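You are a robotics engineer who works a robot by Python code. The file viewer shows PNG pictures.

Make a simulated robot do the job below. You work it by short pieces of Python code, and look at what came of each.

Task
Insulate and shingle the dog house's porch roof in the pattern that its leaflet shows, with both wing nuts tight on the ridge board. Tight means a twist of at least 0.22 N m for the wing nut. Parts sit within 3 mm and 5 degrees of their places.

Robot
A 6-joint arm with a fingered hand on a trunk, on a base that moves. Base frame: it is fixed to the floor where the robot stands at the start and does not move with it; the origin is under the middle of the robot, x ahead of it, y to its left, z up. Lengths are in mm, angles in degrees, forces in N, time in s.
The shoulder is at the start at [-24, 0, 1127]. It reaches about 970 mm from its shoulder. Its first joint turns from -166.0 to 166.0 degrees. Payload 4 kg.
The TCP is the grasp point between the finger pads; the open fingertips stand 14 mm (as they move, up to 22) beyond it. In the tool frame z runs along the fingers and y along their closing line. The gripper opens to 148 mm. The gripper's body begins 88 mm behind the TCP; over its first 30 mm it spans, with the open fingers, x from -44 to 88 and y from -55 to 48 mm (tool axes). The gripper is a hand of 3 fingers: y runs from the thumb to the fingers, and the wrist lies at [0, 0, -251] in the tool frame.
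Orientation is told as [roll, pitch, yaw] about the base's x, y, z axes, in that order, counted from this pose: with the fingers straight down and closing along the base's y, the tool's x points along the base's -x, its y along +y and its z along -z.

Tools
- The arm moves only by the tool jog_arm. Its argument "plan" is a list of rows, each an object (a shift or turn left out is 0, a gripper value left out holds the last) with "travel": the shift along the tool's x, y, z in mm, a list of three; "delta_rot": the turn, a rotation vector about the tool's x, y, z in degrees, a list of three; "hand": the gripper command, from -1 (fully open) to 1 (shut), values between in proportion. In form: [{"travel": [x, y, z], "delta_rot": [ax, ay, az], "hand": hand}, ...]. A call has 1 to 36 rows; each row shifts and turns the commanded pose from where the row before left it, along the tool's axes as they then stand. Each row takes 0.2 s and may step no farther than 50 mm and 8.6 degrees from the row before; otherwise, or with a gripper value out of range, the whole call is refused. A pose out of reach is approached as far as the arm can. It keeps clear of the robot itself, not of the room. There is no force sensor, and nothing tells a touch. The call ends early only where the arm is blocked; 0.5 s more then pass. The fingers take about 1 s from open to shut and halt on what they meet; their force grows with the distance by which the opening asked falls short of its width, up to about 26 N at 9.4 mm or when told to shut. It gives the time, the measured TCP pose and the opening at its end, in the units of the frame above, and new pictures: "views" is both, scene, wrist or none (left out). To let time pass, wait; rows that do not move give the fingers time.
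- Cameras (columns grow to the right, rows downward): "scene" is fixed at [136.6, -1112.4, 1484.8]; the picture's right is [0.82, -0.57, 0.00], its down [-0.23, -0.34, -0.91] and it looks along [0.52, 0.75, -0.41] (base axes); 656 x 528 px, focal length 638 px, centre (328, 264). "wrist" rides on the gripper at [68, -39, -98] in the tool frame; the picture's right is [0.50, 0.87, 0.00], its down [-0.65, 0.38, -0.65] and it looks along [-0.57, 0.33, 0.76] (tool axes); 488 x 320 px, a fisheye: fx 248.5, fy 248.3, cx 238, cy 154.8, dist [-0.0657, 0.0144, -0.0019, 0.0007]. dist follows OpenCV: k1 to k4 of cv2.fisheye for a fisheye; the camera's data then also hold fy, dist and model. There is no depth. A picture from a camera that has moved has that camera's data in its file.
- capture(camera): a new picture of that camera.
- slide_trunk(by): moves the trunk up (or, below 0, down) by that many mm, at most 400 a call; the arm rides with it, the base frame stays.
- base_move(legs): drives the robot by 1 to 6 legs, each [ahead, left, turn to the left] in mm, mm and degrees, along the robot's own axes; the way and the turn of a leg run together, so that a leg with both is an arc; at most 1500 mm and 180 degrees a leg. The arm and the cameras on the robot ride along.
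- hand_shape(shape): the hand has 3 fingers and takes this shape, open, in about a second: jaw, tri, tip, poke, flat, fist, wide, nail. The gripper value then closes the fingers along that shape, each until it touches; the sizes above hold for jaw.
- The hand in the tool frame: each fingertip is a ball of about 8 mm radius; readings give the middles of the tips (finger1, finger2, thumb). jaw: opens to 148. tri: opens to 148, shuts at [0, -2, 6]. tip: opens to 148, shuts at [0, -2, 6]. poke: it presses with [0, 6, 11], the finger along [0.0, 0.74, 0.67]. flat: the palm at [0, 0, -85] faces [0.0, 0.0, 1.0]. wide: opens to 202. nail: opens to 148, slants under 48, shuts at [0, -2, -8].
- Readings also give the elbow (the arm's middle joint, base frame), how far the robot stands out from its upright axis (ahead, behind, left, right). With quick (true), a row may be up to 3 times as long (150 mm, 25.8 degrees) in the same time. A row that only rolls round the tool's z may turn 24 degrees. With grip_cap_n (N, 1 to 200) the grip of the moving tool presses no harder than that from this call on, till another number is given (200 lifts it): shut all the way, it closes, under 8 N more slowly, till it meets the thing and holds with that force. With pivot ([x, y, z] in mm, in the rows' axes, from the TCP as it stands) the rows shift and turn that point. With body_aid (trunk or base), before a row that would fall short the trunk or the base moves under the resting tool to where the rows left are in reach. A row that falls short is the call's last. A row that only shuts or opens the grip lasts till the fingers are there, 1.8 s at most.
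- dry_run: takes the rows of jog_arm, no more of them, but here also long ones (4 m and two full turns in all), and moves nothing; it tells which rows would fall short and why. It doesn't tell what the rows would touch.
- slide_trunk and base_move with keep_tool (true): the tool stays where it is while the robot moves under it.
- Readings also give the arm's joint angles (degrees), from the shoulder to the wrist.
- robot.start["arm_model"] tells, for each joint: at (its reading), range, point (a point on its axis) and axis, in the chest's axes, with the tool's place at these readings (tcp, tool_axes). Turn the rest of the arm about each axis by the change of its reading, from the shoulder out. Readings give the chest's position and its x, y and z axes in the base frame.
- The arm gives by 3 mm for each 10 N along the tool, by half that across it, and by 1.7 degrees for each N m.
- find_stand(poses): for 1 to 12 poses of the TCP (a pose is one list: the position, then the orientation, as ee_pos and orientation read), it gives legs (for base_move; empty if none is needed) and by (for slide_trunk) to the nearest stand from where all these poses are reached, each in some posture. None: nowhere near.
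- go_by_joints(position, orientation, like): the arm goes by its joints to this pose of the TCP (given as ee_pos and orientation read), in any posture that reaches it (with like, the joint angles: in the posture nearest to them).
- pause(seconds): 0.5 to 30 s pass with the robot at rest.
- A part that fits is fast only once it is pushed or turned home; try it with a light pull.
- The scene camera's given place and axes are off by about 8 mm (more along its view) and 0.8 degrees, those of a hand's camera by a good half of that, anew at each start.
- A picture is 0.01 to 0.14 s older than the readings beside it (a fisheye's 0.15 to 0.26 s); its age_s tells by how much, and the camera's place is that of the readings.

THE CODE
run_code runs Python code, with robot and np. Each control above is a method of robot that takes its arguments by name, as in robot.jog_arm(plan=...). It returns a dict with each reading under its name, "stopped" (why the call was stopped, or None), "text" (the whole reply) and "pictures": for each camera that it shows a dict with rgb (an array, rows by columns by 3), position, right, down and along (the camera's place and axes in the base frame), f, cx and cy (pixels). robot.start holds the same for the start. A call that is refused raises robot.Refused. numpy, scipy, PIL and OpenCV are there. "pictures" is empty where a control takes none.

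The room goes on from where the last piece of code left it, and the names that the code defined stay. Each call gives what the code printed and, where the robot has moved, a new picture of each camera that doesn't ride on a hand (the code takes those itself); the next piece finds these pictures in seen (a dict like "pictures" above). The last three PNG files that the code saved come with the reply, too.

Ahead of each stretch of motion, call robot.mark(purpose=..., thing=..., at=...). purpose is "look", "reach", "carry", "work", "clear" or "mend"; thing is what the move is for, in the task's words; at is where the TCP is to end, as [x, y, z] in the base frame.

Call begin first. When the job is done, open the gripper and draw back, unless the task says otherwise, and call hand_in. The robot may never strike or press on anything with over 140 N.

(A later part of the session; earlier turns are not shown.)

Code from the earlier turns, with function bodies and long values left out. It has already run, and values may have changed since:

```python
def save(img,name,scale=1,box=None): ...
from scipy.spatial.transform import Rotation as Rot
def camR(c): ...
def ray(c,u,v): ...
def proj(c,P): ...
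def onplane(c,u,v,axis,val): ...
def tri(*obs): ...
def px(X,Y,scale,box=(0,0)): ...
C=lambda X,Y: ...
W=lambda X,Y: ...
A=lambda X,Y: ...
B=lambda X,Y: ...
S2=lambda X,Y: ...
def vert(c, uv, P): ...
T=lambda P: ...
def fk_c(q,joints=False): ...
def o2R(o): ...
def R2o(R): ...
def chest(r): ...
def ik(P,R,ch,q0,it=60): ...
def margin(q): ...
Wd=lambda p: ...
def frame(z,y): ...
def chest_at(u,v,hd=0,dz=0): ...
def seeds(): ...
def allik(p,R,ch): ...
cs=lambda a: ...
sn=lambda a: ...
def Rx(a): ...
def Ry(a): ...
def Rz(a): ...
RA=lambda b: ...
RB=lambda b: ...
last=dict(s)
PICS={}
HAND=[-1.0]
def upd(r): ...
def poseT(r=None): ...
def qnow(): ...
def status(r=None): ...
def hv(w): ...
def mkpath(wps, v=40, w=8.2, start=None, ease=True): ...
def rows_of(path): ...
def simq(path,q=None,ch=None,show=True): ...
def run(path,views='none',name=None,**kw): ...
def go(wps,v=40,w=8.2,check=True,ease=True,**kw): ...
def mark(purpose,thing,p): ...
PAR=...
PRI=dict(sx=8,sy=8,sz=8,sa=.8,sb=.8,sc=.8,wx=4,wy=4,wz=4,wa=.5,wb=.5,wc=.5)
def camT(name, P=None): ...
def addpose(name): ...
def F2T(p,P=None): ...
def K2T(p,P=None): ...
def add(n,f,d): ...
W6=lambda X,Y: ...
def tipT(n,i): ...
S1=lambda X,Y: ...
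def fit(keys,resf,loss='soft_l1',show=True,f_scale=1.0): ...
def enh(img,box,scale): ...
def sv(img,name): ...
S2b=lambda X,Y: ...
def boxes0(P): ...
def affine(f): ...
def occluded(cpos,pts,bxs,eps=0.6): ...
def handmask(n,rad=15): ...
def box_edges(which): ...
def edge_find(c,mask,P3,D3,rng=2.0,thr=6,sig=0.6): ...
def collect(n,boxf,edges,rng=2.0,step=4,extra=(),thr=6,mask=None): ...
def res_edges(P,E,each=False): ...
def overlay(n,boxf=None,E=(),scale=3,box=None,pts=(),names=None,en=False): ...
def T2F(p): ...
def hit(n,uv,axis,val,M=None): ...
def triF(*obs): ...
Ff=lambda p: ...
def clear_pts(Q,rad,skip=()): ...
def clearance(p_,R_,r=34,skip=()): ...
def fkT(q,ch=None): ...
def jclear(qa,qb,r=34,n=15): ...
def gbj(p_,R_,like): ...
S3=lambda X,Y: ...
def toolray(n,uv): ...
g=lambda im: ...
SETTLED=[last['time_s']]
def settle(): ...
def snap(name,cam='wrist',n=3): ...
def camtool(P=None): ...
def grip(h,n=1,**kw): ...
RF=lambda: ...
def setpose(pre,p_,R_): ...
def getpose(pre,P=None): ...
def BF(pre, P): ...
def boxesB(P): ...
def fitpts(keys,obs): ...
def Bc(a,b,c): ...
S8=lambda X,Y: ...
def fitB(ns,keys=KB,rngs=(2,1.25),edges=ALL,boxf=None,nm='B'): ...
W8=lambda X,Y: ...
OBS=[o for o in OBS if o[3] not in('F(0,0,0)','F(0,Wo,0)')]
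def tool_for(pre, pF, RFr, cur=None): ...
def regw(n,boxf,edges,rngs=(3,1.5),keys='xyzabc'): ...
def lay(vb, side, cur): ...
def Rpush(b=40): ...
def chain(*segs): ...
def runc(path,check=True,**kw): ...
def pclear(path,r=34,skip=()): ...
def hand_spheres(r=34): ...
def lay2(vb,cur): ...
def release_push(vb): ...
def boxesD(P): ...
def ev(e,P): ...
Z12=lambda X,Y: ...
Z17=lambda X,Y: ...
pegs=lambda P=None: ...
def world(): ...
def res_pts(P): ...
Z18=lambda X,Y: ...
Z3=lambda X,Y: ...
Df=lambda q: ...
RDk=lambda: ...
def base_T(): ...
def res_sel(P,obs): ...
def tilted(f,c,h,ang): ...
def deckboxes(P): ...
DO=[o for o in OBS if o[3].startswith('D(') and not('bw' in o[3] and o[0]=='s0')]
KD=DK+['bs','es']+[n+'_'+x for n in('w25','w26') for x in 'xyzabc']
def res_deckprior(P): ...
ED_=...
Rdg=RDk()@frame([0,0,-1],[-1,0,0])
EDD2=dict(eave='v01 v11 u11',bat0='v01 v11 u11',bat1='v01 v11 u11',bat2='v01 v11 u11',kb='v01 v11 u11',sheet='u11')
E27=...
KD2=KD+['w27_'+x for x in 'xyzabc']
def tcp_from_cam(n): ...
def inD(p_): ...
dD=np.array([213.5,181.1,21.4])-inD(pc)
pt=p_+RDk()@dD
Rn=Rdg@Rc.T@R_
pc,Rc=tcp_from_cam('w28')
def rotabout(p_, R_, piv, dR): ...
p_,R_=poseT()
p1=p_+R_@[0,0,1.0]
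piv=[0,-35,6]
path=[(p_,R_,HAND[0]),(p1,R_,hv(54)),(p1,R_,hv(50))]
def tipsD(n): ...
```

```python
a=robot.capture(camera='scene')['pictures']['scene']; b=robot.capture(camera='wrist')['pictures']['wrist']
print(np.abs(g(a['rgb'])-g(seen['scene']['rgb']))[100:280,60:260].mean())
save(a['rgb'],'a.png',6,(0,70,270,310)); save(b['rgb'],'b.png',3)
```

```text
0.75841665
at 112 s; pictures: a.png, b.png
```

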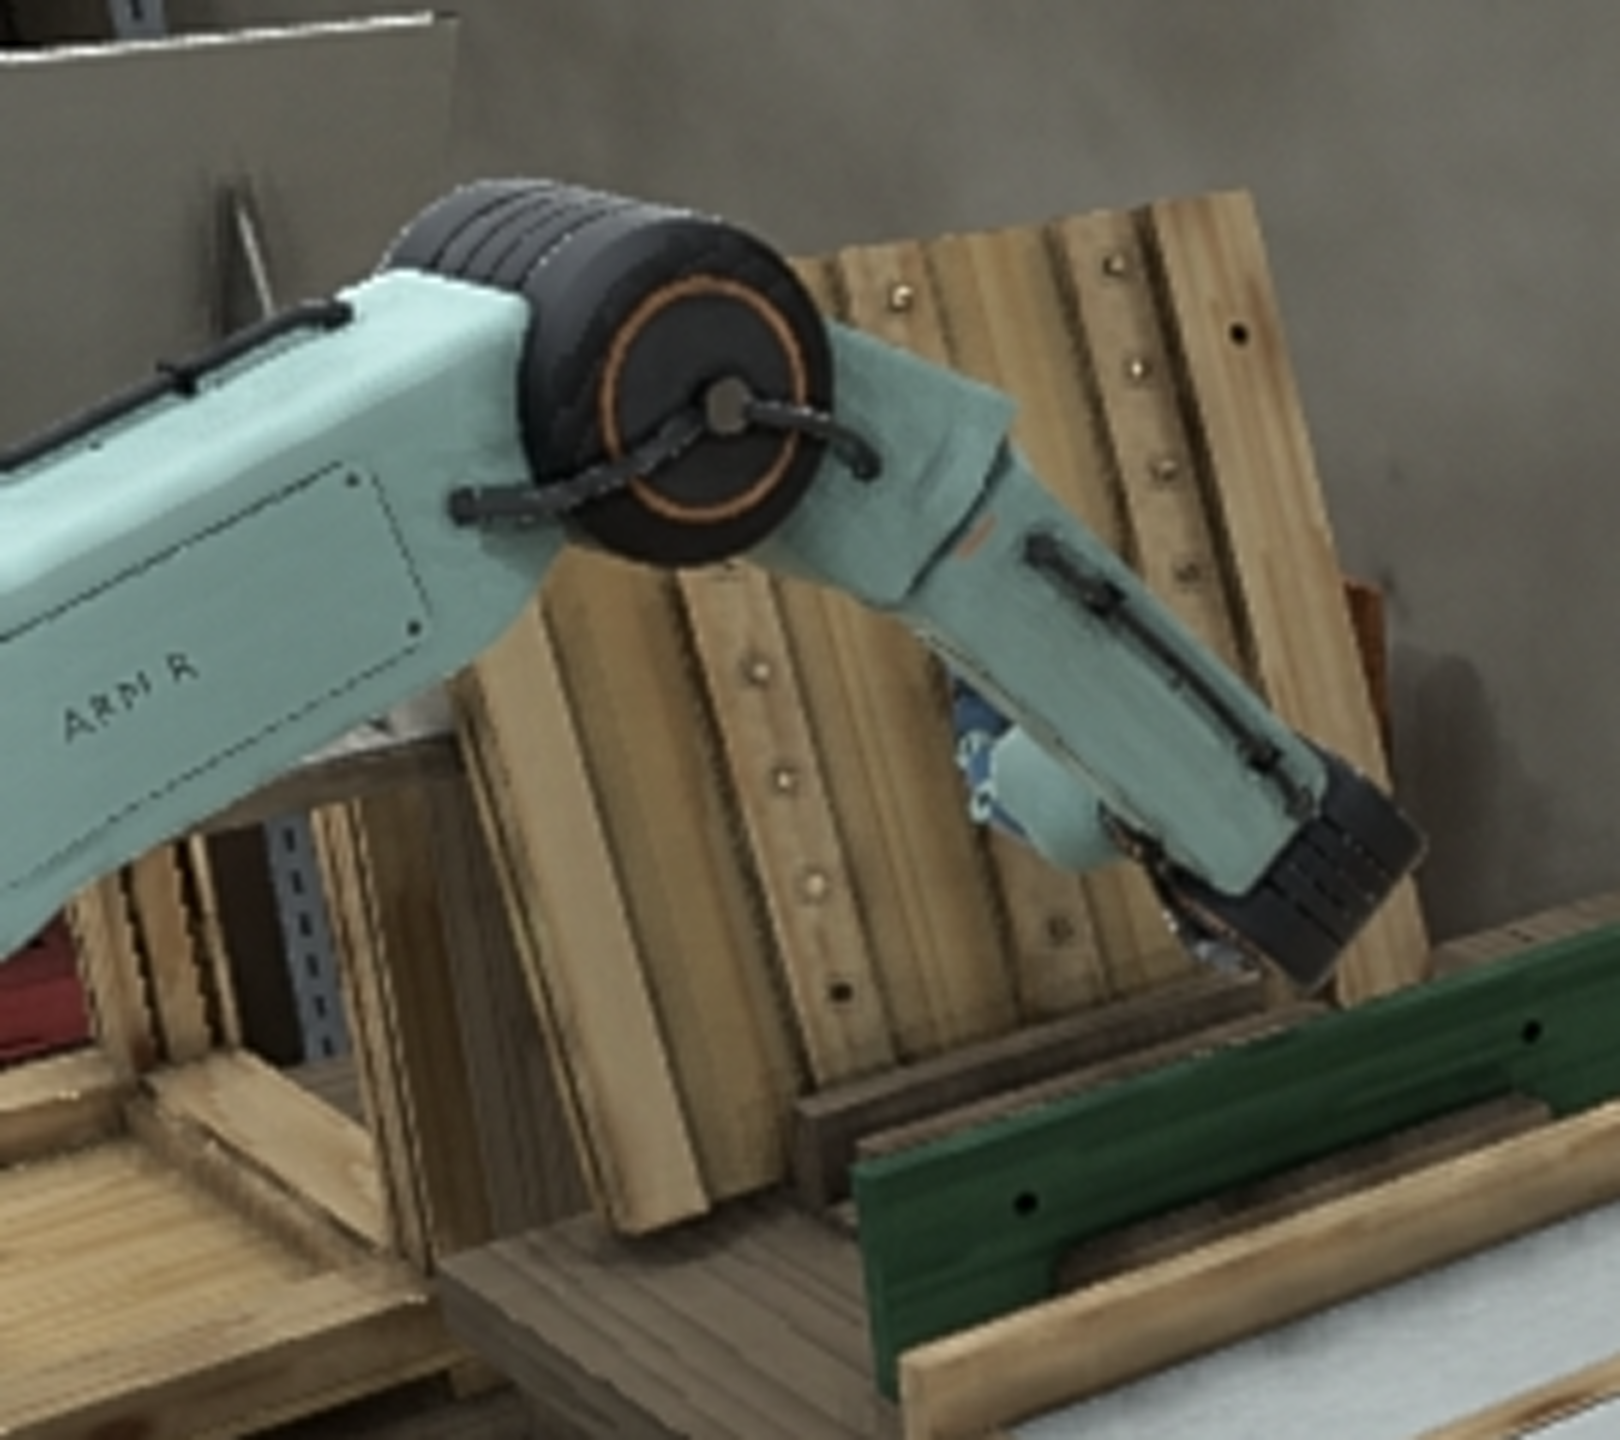

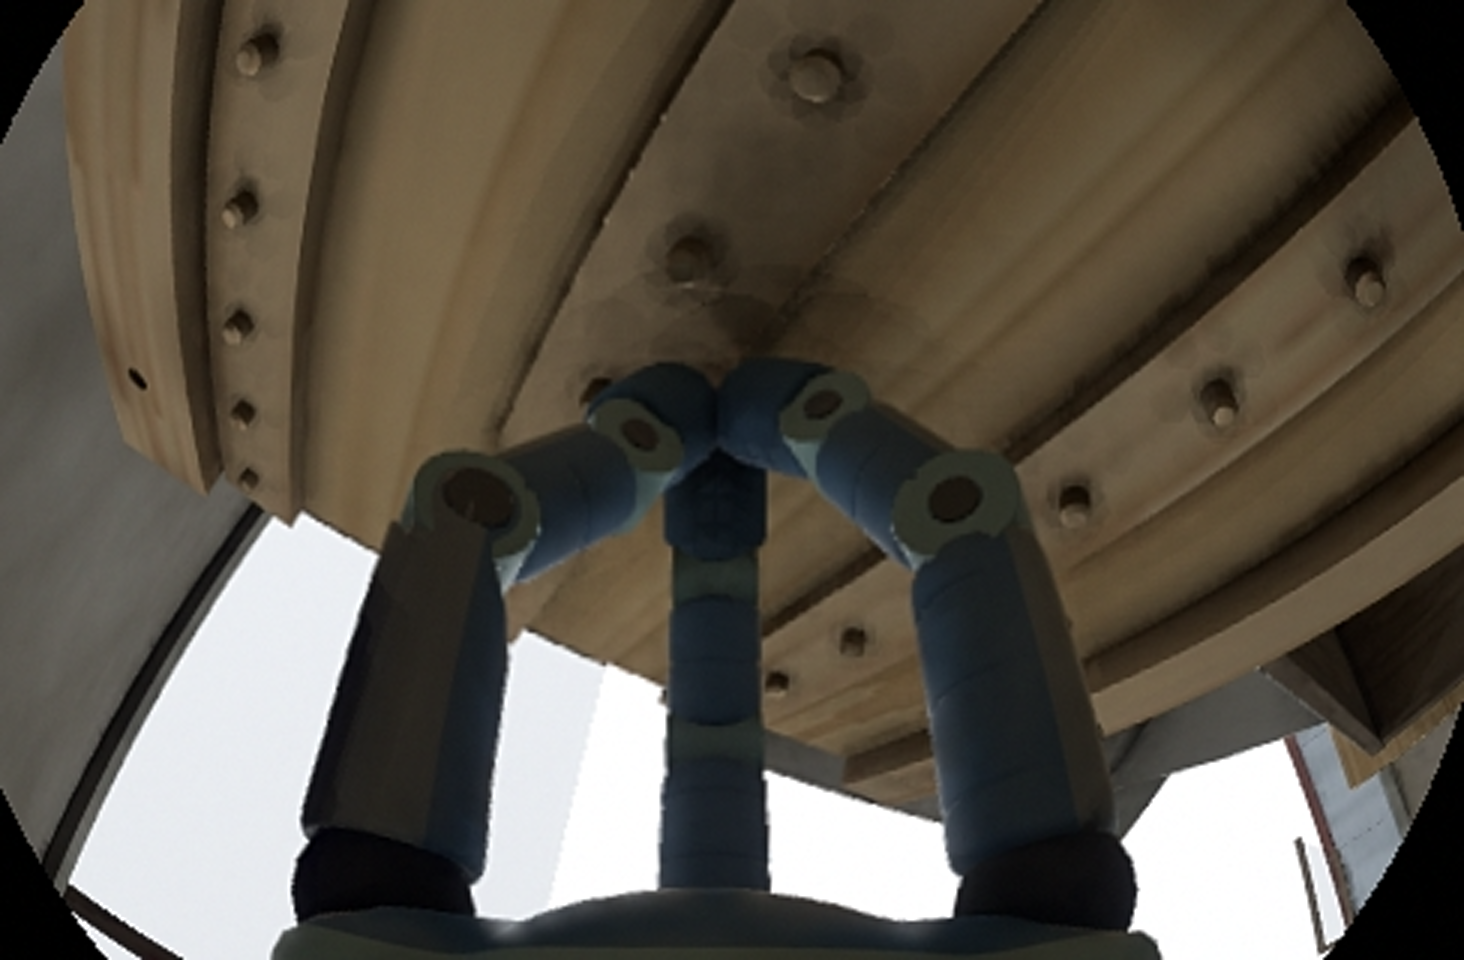

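```python
D0=getpose('D')
for x in 'xyz': PAR['w29_'+x]=[1.9,-0.5,0][ 'xyz'.index(x)]
for x in 'abc': PAR['w29_'+x]=0.
snap('s29','scene')
Z29=lambda X,Y:px(X,Y,6,(0,70))
n0=len(OBS)
add('w29',W,{**{f'D(b1+2*bp,DW/2+{j-3.5}*pp,ph)':xy for j,xy in zip((3,4,5,6,7),[(249,61),(233,215),(232,331),(241,415),(247,481)])},
 **{f'D(b1+bp,DW/2+{j-3.5}*pp,ph)':xy for j,xy in zip((2,3),[(815,76),(684,265)])},
 **{f'D(b1,DW/2+{j-3.5}*pp,ph)':xy for j,xy in zip((1,2,3),[(1369,288),(1225,410),(1075,510)])},
 'D(hu,DW/2+hv,kh)':(138,378),'D(k1,DW,kh)':(124,442),'D(k0,DW,kh)':(207,494)})
add('s29',Z29,{'D(hu,DW/2+hv,kh)':(1239,333),'D(k1,DW,kh)':(1251,192),'D(e0,0,eh+1)':(638,1235),'D(e1,0,eh-1)':(708,1212),'D(b1+bp,DW/2+3.5*pp,ph)':(903,296),'D(b1+2*bp,DW/2+3.5*pp,ph)':(1118,265),'D(b1,DW/2-2.5*pp,ph)':(842,990),'D(b1,DW/2-1.5*pp,ph)':(815,884),'D(b1,DW/2+.5*pp,ph)':(760,669)})
O29=OBS[n0:]; del OBS[n0:]
KP=['D'+k for k in 'xyzabc']; PAR['Da']=76
fit(KP,lambda P:res_sel(P,O29)); print((res_sel(PAR,O29).reshape(-1,2)*.5).T)
for rng in(3,1.5):
    E=collect('w29',deckboxes,EDD2,rng,thr=4); fit(KP,lambda P:np.r_[res_sel(P,O29),res_edges(P,E)])
sv(overlay('w29',deckboxes,pts=pegs()),'a.png'); sv(overlay('s29',deckboxes,scale=6,box=(0,70,270,310),pts=pegs()),'b.png')
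# rack fins, from the picture with the camera underneath
print('near fin',triF(('w25',W(168,537)),('s29',Z29(800,1100))), hit('w25',W(168,537),2,42),hit('w25',W(146,577),2,42),hit('w25',W(106,655),2,42),hit('w25',W(84,703),2,42))
```

```text
Dx=27.71±0.28 Dy=691.61±0.57 Dz=-1.02±0.36 Da=77.40±0.25 Db=-0.17±0.07 Dc=0.30±0.21
[[ 4.8  5.4 -0.3 -0.   4.8  5.   1.3  1.7  2.5 -0.6  0.3  0.7 -0.3  0.2  0.1  0.3  0.  -1.2  0.6 -0.   0.6  0.3]
 [-0.3 -1.3 -0.4 -0.5  0.2 -0.4  0.6  0.6  0.5 -0.5 -0.   0.2  1.   0.7  1.   0.8 -0.3 -0.6  0.1 -0.9 -1.5 -0.6]]
Dx=26.00±0.12 Dy=690.17±0.17 Dz=-0.03±0.29 Da=77.95±0.04 Db=0.08±0.04 Dc=0.74±0.02
Dx=25.80±0.10 Dy=690.19±0.13 Dz=0.33±0.26 Da=78.01±0.03 Db=0.13±0.03 Dc=0.76±0.02
near fin (array([ 96.7, 619. ,  49.5]), [14.3, 14.3]) [105.6 610.7  42. ] [105.9 592.3  42. ] [106.  559.5  42. ] [106.1 540.8  42. ]
at 112 s; pictures: a.png, b.png
```

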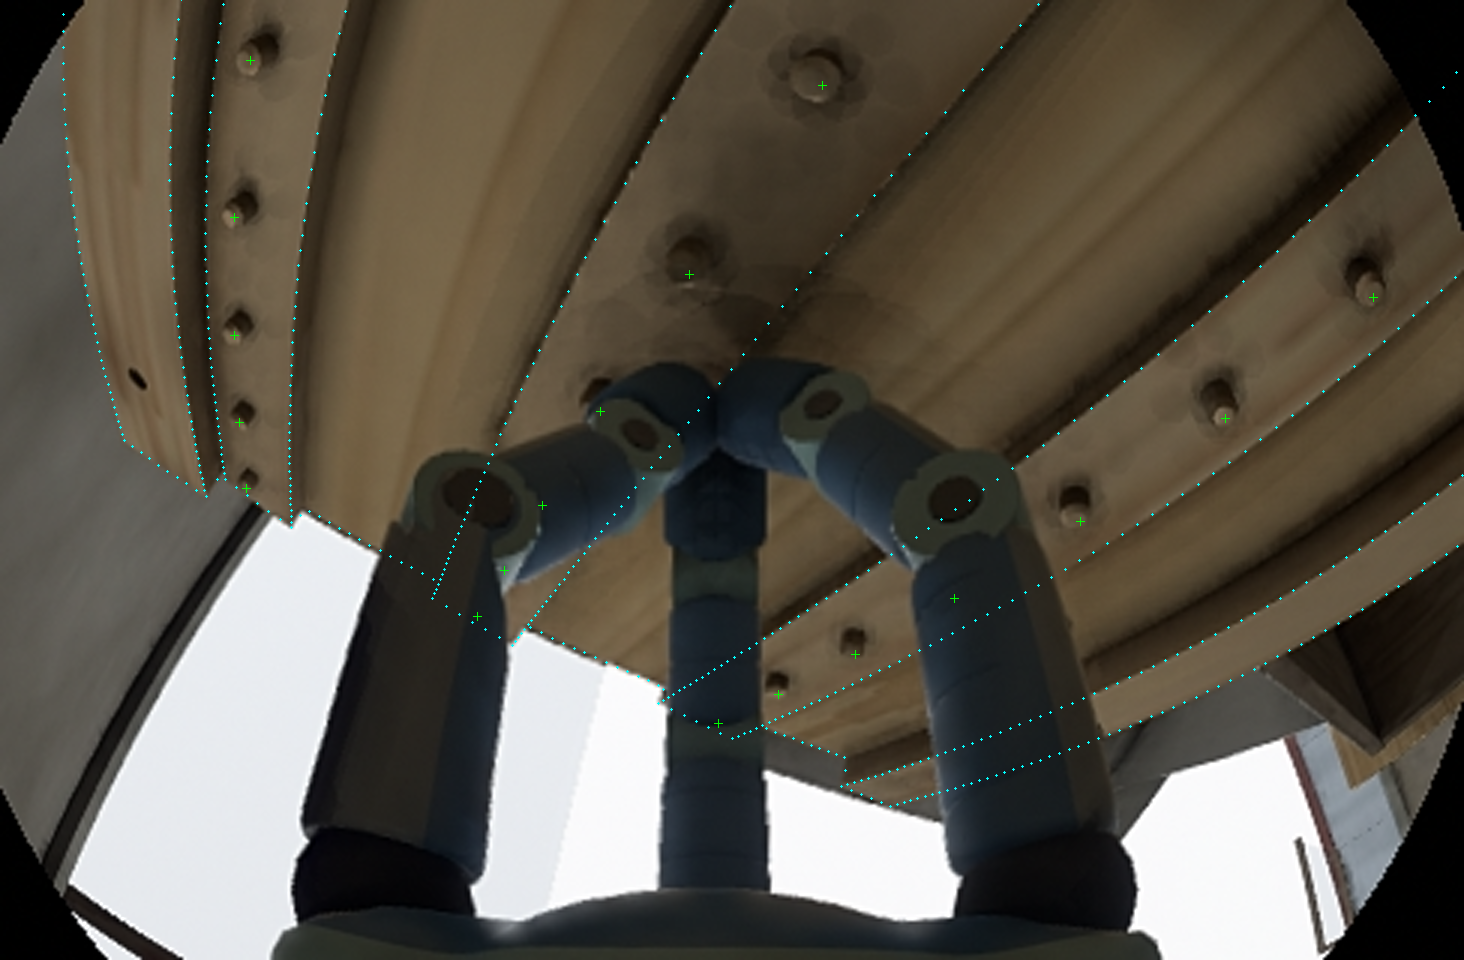

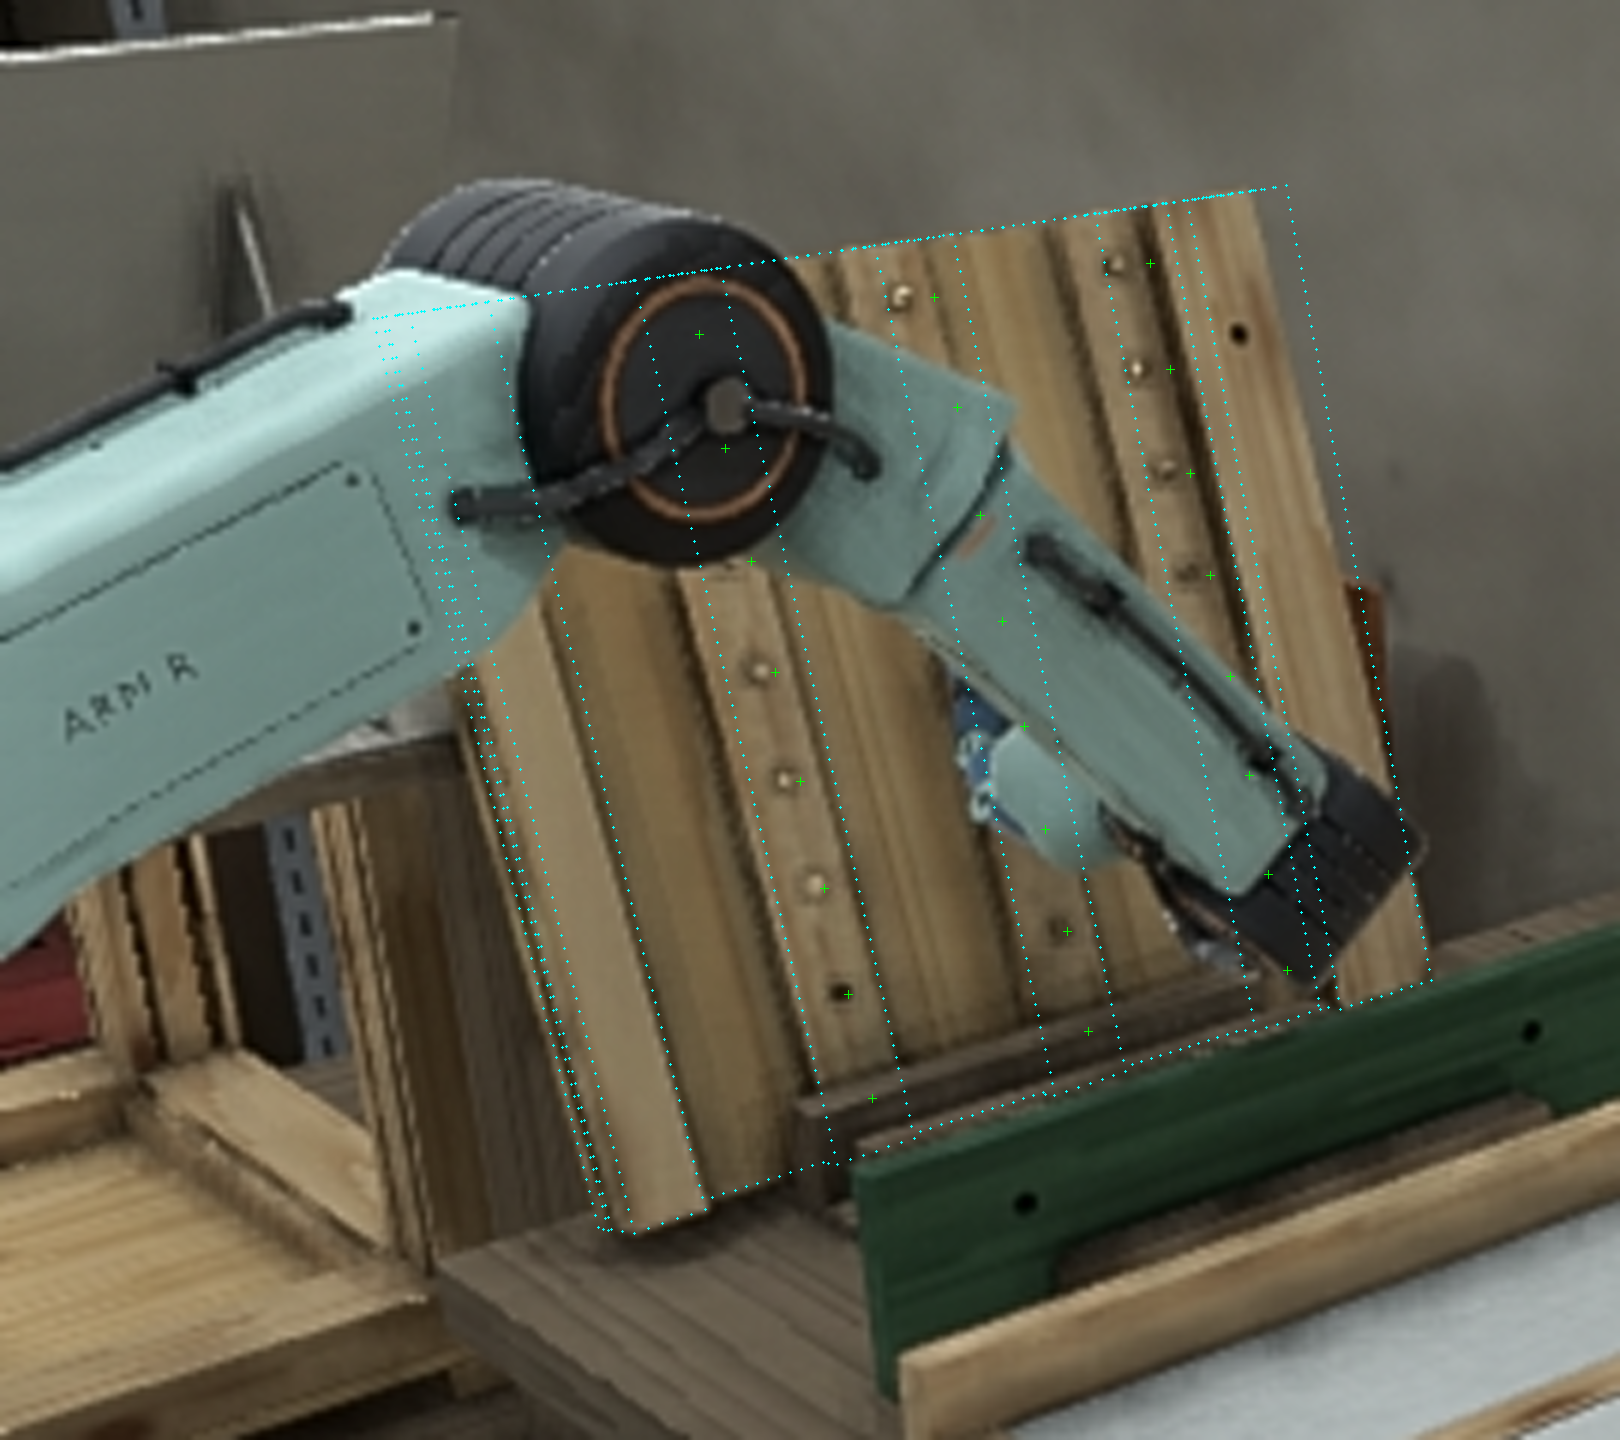

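```python
upd(robot.pause(seconds=1.0)); SETTLED[0]=last['time_s']
snap('w30'); snap('s30','scene'); status()
print(np.abs(g(PICS['w30']['rgb'])-g(PICS['w29']['rgb'])).mean(),np.abs(g(PICS['s30']['rgb'])-g(PICS['s29']['rgb']))[100:280,60:260].mean())
sv(overlay('w30',deckboxes,pts=pegs()),'a.png'); sv(overlay('s30',deckboxes,scale=4,box=(0,70,270,310),pts=pegs()),'b.png')
```

```text
t 112.8 T [259.7 677.3 177. ] z [0.131, 0.991, 0.0] y [-0.991, 0.131, 0.0] w 0.0 q [ -9.  60.  70. 101.  78. 132.] stop None
12.370588 1.4943612
at 113 s; pictures: scene, a.png, b.png
```

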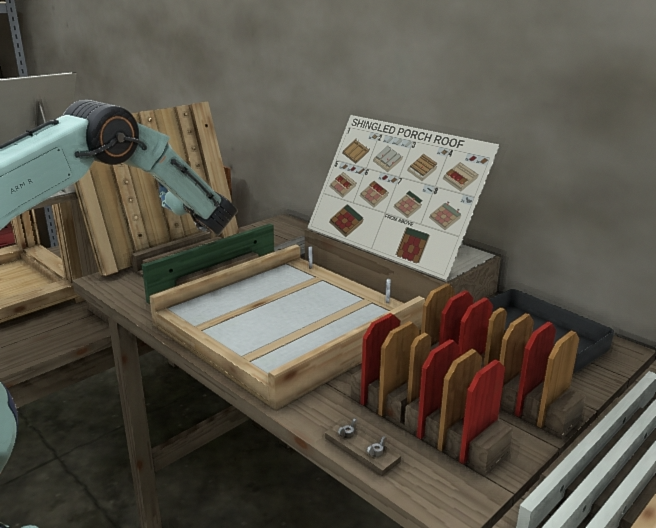

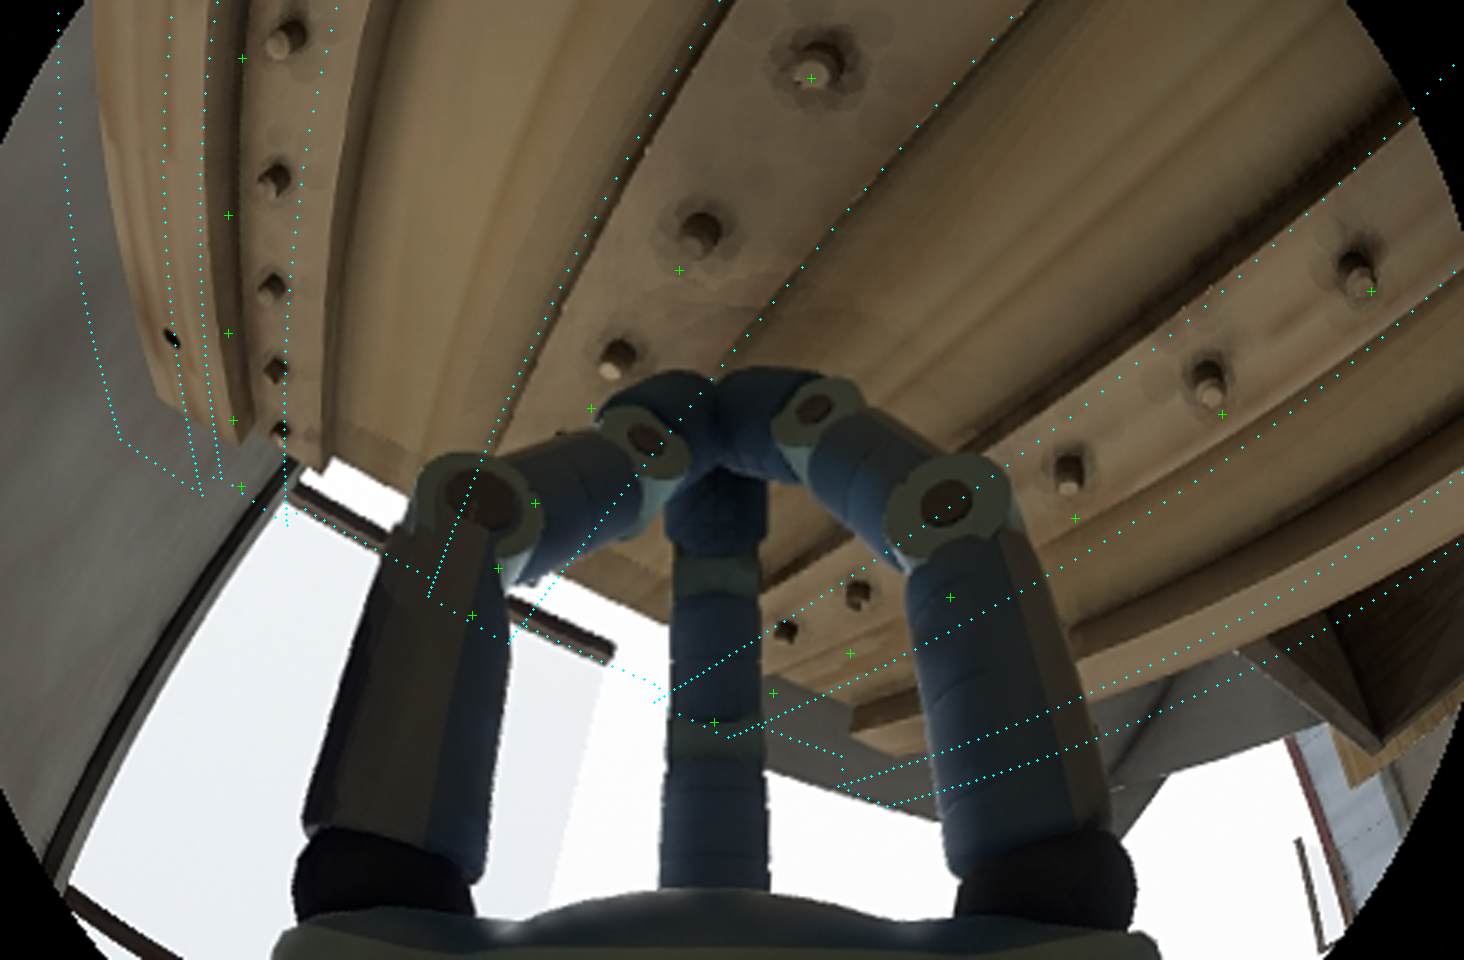

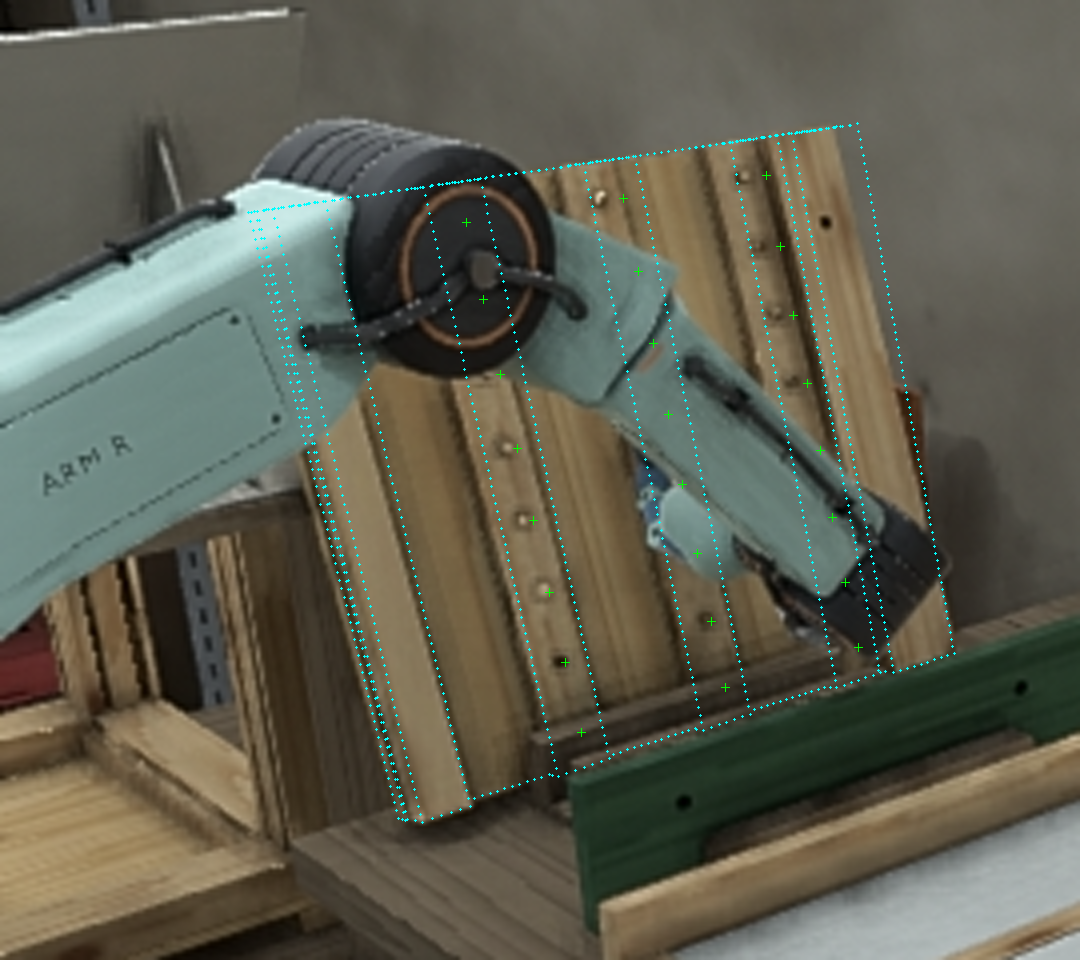

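```python
addpose('w30'); PAR['w30_x']=1.9; PAR['w30_y']=-.5
n0=len(OBS)
add('w30',W,{**{f'D(b1+2*bp,DW/2+{j-3.5}*pp,ph)':xy for j,xy in zip((3,4,5,6,7),[(281,44),(268,186),(268,293),(272,376),(277,438)])},
 **{f'D(b1+bp,DW/2+{j-3.5}*pp,ph)':xy for j,xy in zip((2,3,4),[(812,74),(695,243),(611,367)])},
 **{f'D(b1,DW/2+{j-3.5}*pp,ph)':xy for j,xy in zip((1,2,3),[(1361,281),(1212,393),(1069,484)])},
 'D(hu,DW/2+hv,kh)':(172,338),'D(k1,DW,kh)':(157,398),'D(k0,DW,kh)':(237,446)})
O30=OBS[n0:]+[o for o in O29 if o[0]=='s29']; del OBS[n0:]
fit(KP,lambda P:res_sel(P,O30)); print((res_sel(PAR,O30).reshape(-1,2)*.5).T)
for rng in(3,1.5):
    E=collect('w30',deckboxes,EDD2,rng,thr=4); fit(KP,lambda P:np.r_[res_sel(P,O30),res_edges(P,E)])
sv(overlay('w30',deckboxes,pts=pegs()),'a.png'); sv(overlay('s30',deckboxes,scale=4,box=(0,70,270,310),pts=pegs()),'b.png')
for q in([0,0,0],[0,0,19.7],[0,45,0],[0,362,0],[400,362,0]): print(T2F(Df(q)))
print('fins',[hit('w25',W(*xy),0,105.8) for xy in[(168,537),(146,577),(106,655),(84,703)]],hit('s29',Z29(800,1100),0,105.8),hit('s29',Z29(822,1112),0,105.8))
```

```text
Dx=27.40±0.33 Dy=688.10±0.61 Dz=-0.26±0.34 Da=73.45±0.19 Db=0.03±0.07 Dc=1.01±0.18
[[ 0.1 -0.2  0.1  0.4  0.2  0.   0.7  0.5  0.1 -0.2  0.  -0.2 -0.2  0.1  1.  -0.1  1.  -0.6 -0.6  0.2 -0.1  0.3  0.3]
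 [-0.1 -0.7 -0.9 -1.1  0.6  0.1 -0.1  0.   0.  -0.2  0.2  0.7  0.2  0.1 -0.9 -0.1  0.2  0.6 -0.2 -0.  -0.7 -0.9  0.4]]
Dx=25.88±0.12 Dy=686.81±0.14 Dz=0.24±0.28 Da=73.11±0.03 Db=0.16±0.04 Dc=0.77±0.02
Dx=25.79±0.11 Dy=686.98±0.14 Dz=0.39±0.28 Da=73.14±0.03 Db=0.17±0.03 Dc=0.76±0.02
[ 25.8 687.    0.4]
[ 26.1 668.1   6.1]
[ 25.7 700.   43.5]
[ 25.4 792.  346.8]
[425.4 797.3 345.6]
fins [array([105.8, 610.4,  42.5]), array([105.8, 592.4,  41.8]), array([105.8, 559.7,  41.4]), array([105.8, 541. ,  41.3])] [105.8 663.   41.1] [105.8 645.2  41.4]
at 113 s; pictures: a.png, b.png
```

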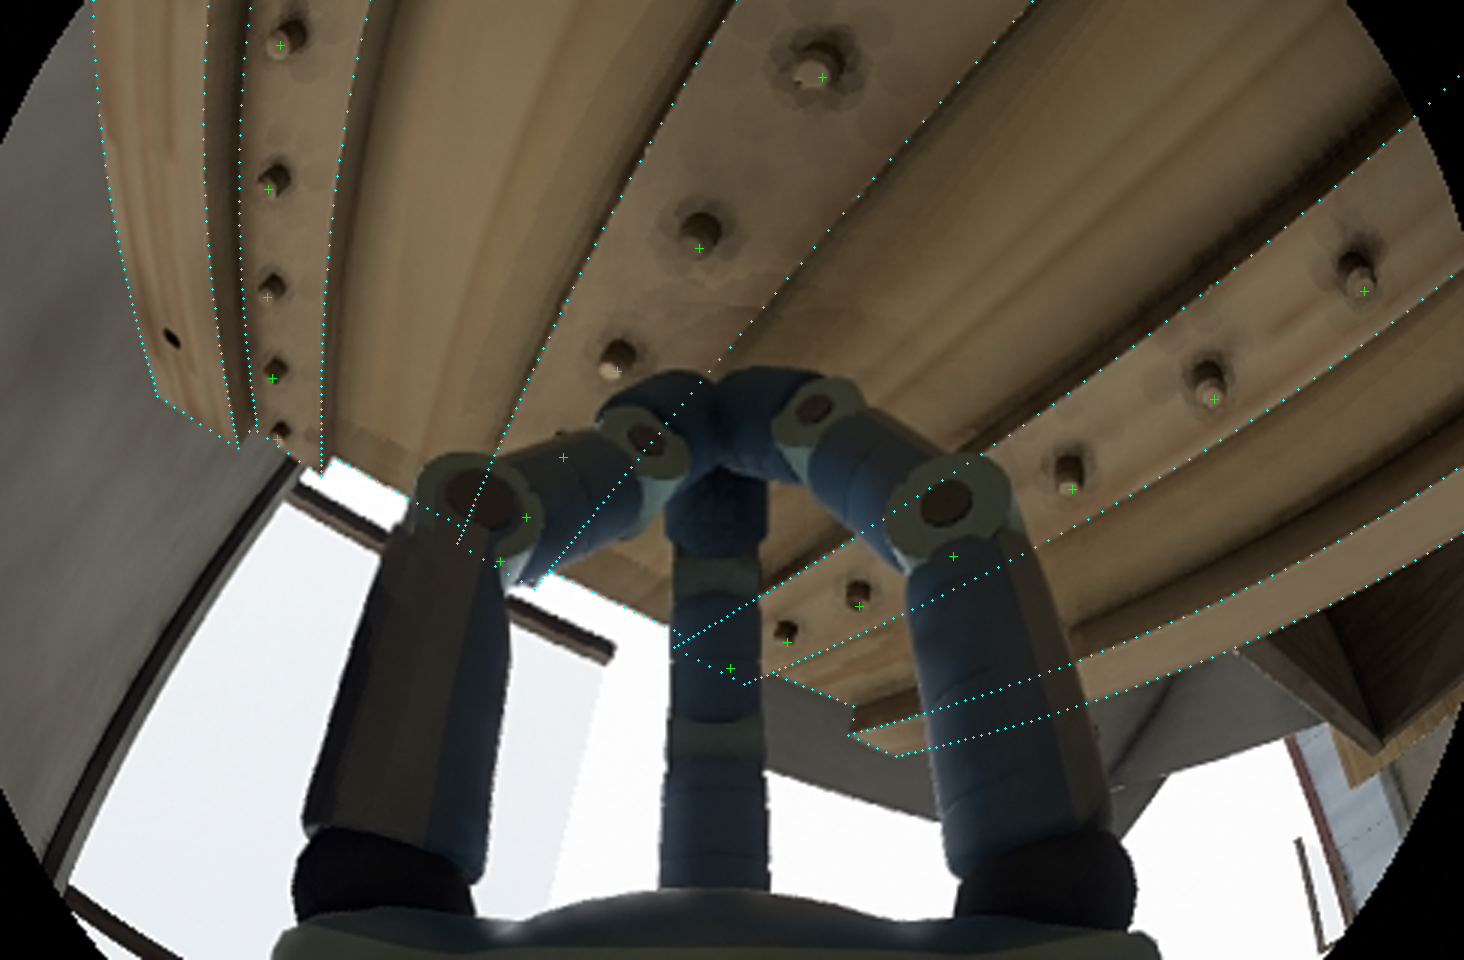

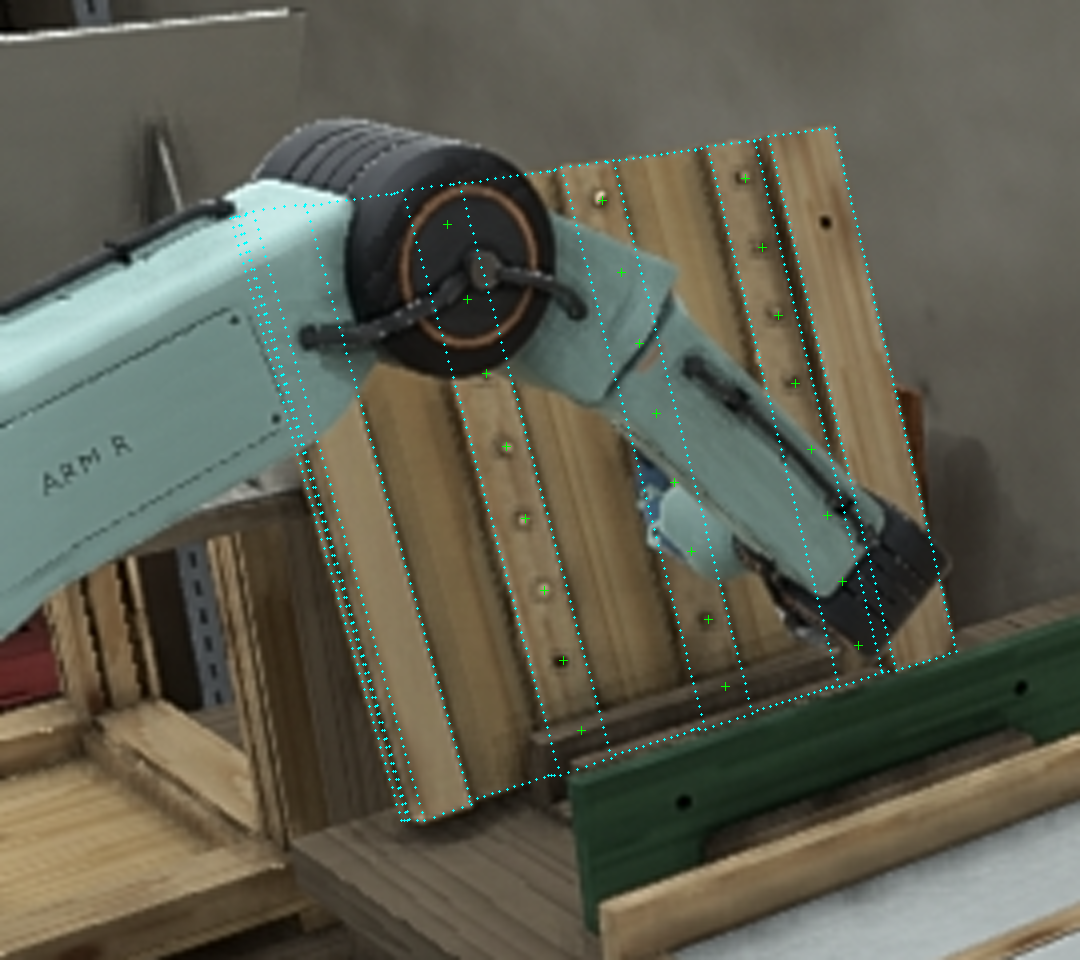

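```python
bc=PAR['b1']+PAR['bp']; Rdg=RDk()@frame([0,0,-1],[-1,0,0])
pc,Rc=tcp_from_cam('w30'); p_,R_=poseT(); corr=pc-p_; print(corr)
tgt=lambda z:Df([bc-8.5,PAR['DW']/2,z])-corr
mark('mend','deck',tgt(24))
go([(tgt(52),Rdg,hv(66))],v=14,w=4)
grip(hv(66))
c=snap('w31'); addpose('w31'); PAR['w31_x']=1.9
for x in 'xyz': PRI['w31_'+x]=3
regw('w31',deckboxes,EDD2,rngs=(4,1.5)); pc,Rc=tcp_from_cam('w31'); print('tcp in deck',inD(pc),np.degrees(Rot.from_matrix(Rc.T@Rdg).as_rotvec()))
p_,R_=poseT(); dD=np.array([bc-8.5,PAR['DW']/2,25.2-2.5])-inD(pc)
go([(p_+RDk()@dD,Rdg@Rc.T@R_,hv(63))],v=7)
def regD(n,prev,rngs=(4,1.5),sc=None):
    snap(n); addpose(n)
    for x in 'xyz': PRI[n+'_'+x]=5; PAR[n+'_'+x]=PAR[prev+'_'+x]
    for x in 'abc': PRI[n+'_'+x]=2; PAR[n+'_'+x]=PAR[prev+'_'+x]
    for rng in rngs:
        E=collect(n,deckboxes,EDD2,rng,thr=4); fit([n+'_'+x for x in 'xyzabc'],lambda P:res_edges(P,E),show=False)
    r=np.concatenate(res_edges(PAR,E,True)); pc,Rc=tcp_from_cam(n)
    print(n,'n',len(r),'rms',round(float(r.std()),2),'corr',[round(PAR[n+'_'+x],1) for x in 'xyzabc'],'tcp',inD(pc),'rot',np.degrees(Rot.from_matrix((RDk()@frame([0,0,-1],[-1,0,0])).T@Rc).as_rotvec()),'\n tips',tipsD(n),last['fingertips'],last['width'])
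regD('w32','w31')
sv(overlay('w32',deckboxes),'a.png')
```

```text
[ 1.3 -0.  -1.8]
rows 6 err 0.0 margin 21 max dq [0. 1. 3. 5. 2. 4.] end [-10.  58.  57.  79.  72. 151.]
t 114.4 T [272.4 685.  181.1] z [0.003, 0.957, -0.291] y [-1.0, 0.004, 0.003] w 64.5 q [-10.  59.  57.  79.  72. 150.] stop None
t 114.6 T [272.6 684.9 181.2] z [0.003, 0.957, -0.289] y [-1.0, 0.004, 0.003] w 64.8 q [-10.  59.  57.  80.  72. 150.] stop None
[[35.7, 20.3, 5.7], [-35.2, 20.5, 6.0], [0.3, -41.5, 5.4]]
w31 {'x': 2.27, 'y': -0.98, 'z': -0.71, 'a': 0.14, 'b': 0.09, 'c': 0.03} [('eave', 'v01', 29, 0.1), ('eave', 'v11', 41, -0.04), ('eave', 'u11', 4, 0.03), ('bat0', 'v01', 47, 0.06), ('bat0', 'v11', 47, -0.03), ('bat1', 'v01', 74, -0.05), ('bat1', 'v11', 37, -0.04), ('bat2', 'v01', 34, -0.05), ('bat2', 'v11', 60, 0.11), ('bat2', 'u11', 3, 0.26), ('kb', 'v01', 62, -0.0), ('kb', 'v11', 46, -0.02), ('kb', 'u11', 9, -0.06), ('sheet', 'u11', 18, -0.13)]
tcp in deck [213.4 179.6  53.3] [-0.1  0.1 -0. ]
rows 6 err 0.0 margin 20 max dq [1. 0. 1. 0. 0. 0.] end [-12.  61.  54.  80.  70. 152.]
t 116.7 T [270.9 712.8 176.1] z [0.006, 0.957, -0.291] y [-1.0, 0.007, 0.002] w 63.0 q [-12.  60.  54.  80.  70. 152.] stop None
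w32 n 502 rms 0.27 corr [2.0, -1.0, 1.0, 0.3, 0.1, -0.1] tcp [212.5 182.   24.8] rot [ 0.  -0.1  0.1] 
 tips [array([191.8, 147.7,  18.7]), array([192.4, 216.1,  18.8]), array([252.5, 181.6,  18.8])] [[34.3, 20.6, 6.0], [-34.1, 20.1, 6.1], [0.3, -40.0, 6.1]] 62.8
at 117 s; pictures: scene, a.png
```

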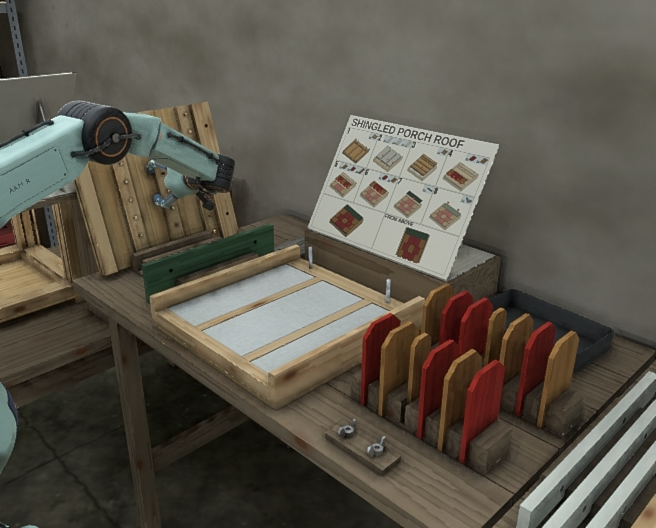

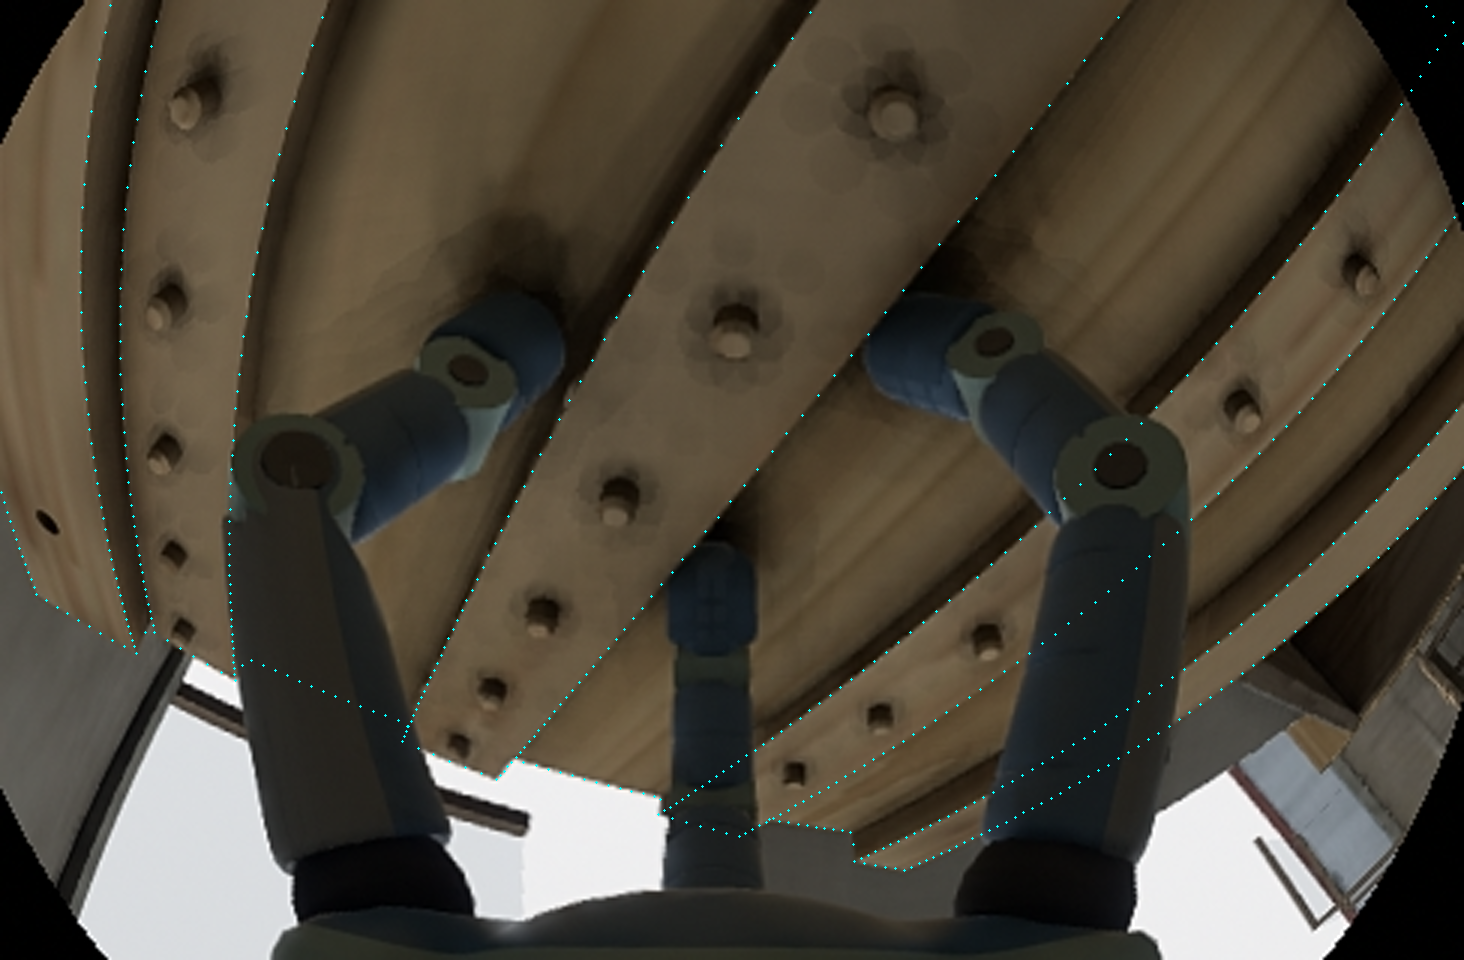

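```python
grip(1.0,grip_cap_n=8)
upd(robot.pause(seconds=0.5)); SETTLED[0]=last['time_s']
regD('w33','w32')
sv(overlay('w33',deckboxes,en=True,scale=5,box=(90,40,390,260)),'a.png')
```

```text
t 118.1 T [270.8 712.6 176.3] z [0.003, 0.956, -0.292] y [-1.0, 0.004, 0.001] w 51.2 q [-12.  60.  54.  80.  70. 152.] stop None
[[32.0, 17.9, 6.4], [-29.0, 17.6, 6.0], [0.1, -34.2, 7.8]]
w33 n 484 rms 0.19 corr [1.0, -2.5, -0.2, 0.5, 0.1, 0.1] tcp [212.2 182.3  24.9] rot [-0.1 -0.3 -0.1] 
 tips [array([195.3, 156. ,  19.5]), array([196. , 205.2,  20. ]), array([244.7, 181.6,  19.2])] [[26.3, 17.0, 5.3], [-22.9, 16.2, 5.0], [0.8, -32.5, 5.6]] 50.1
at 119 s; pictures: scene, a.png
```

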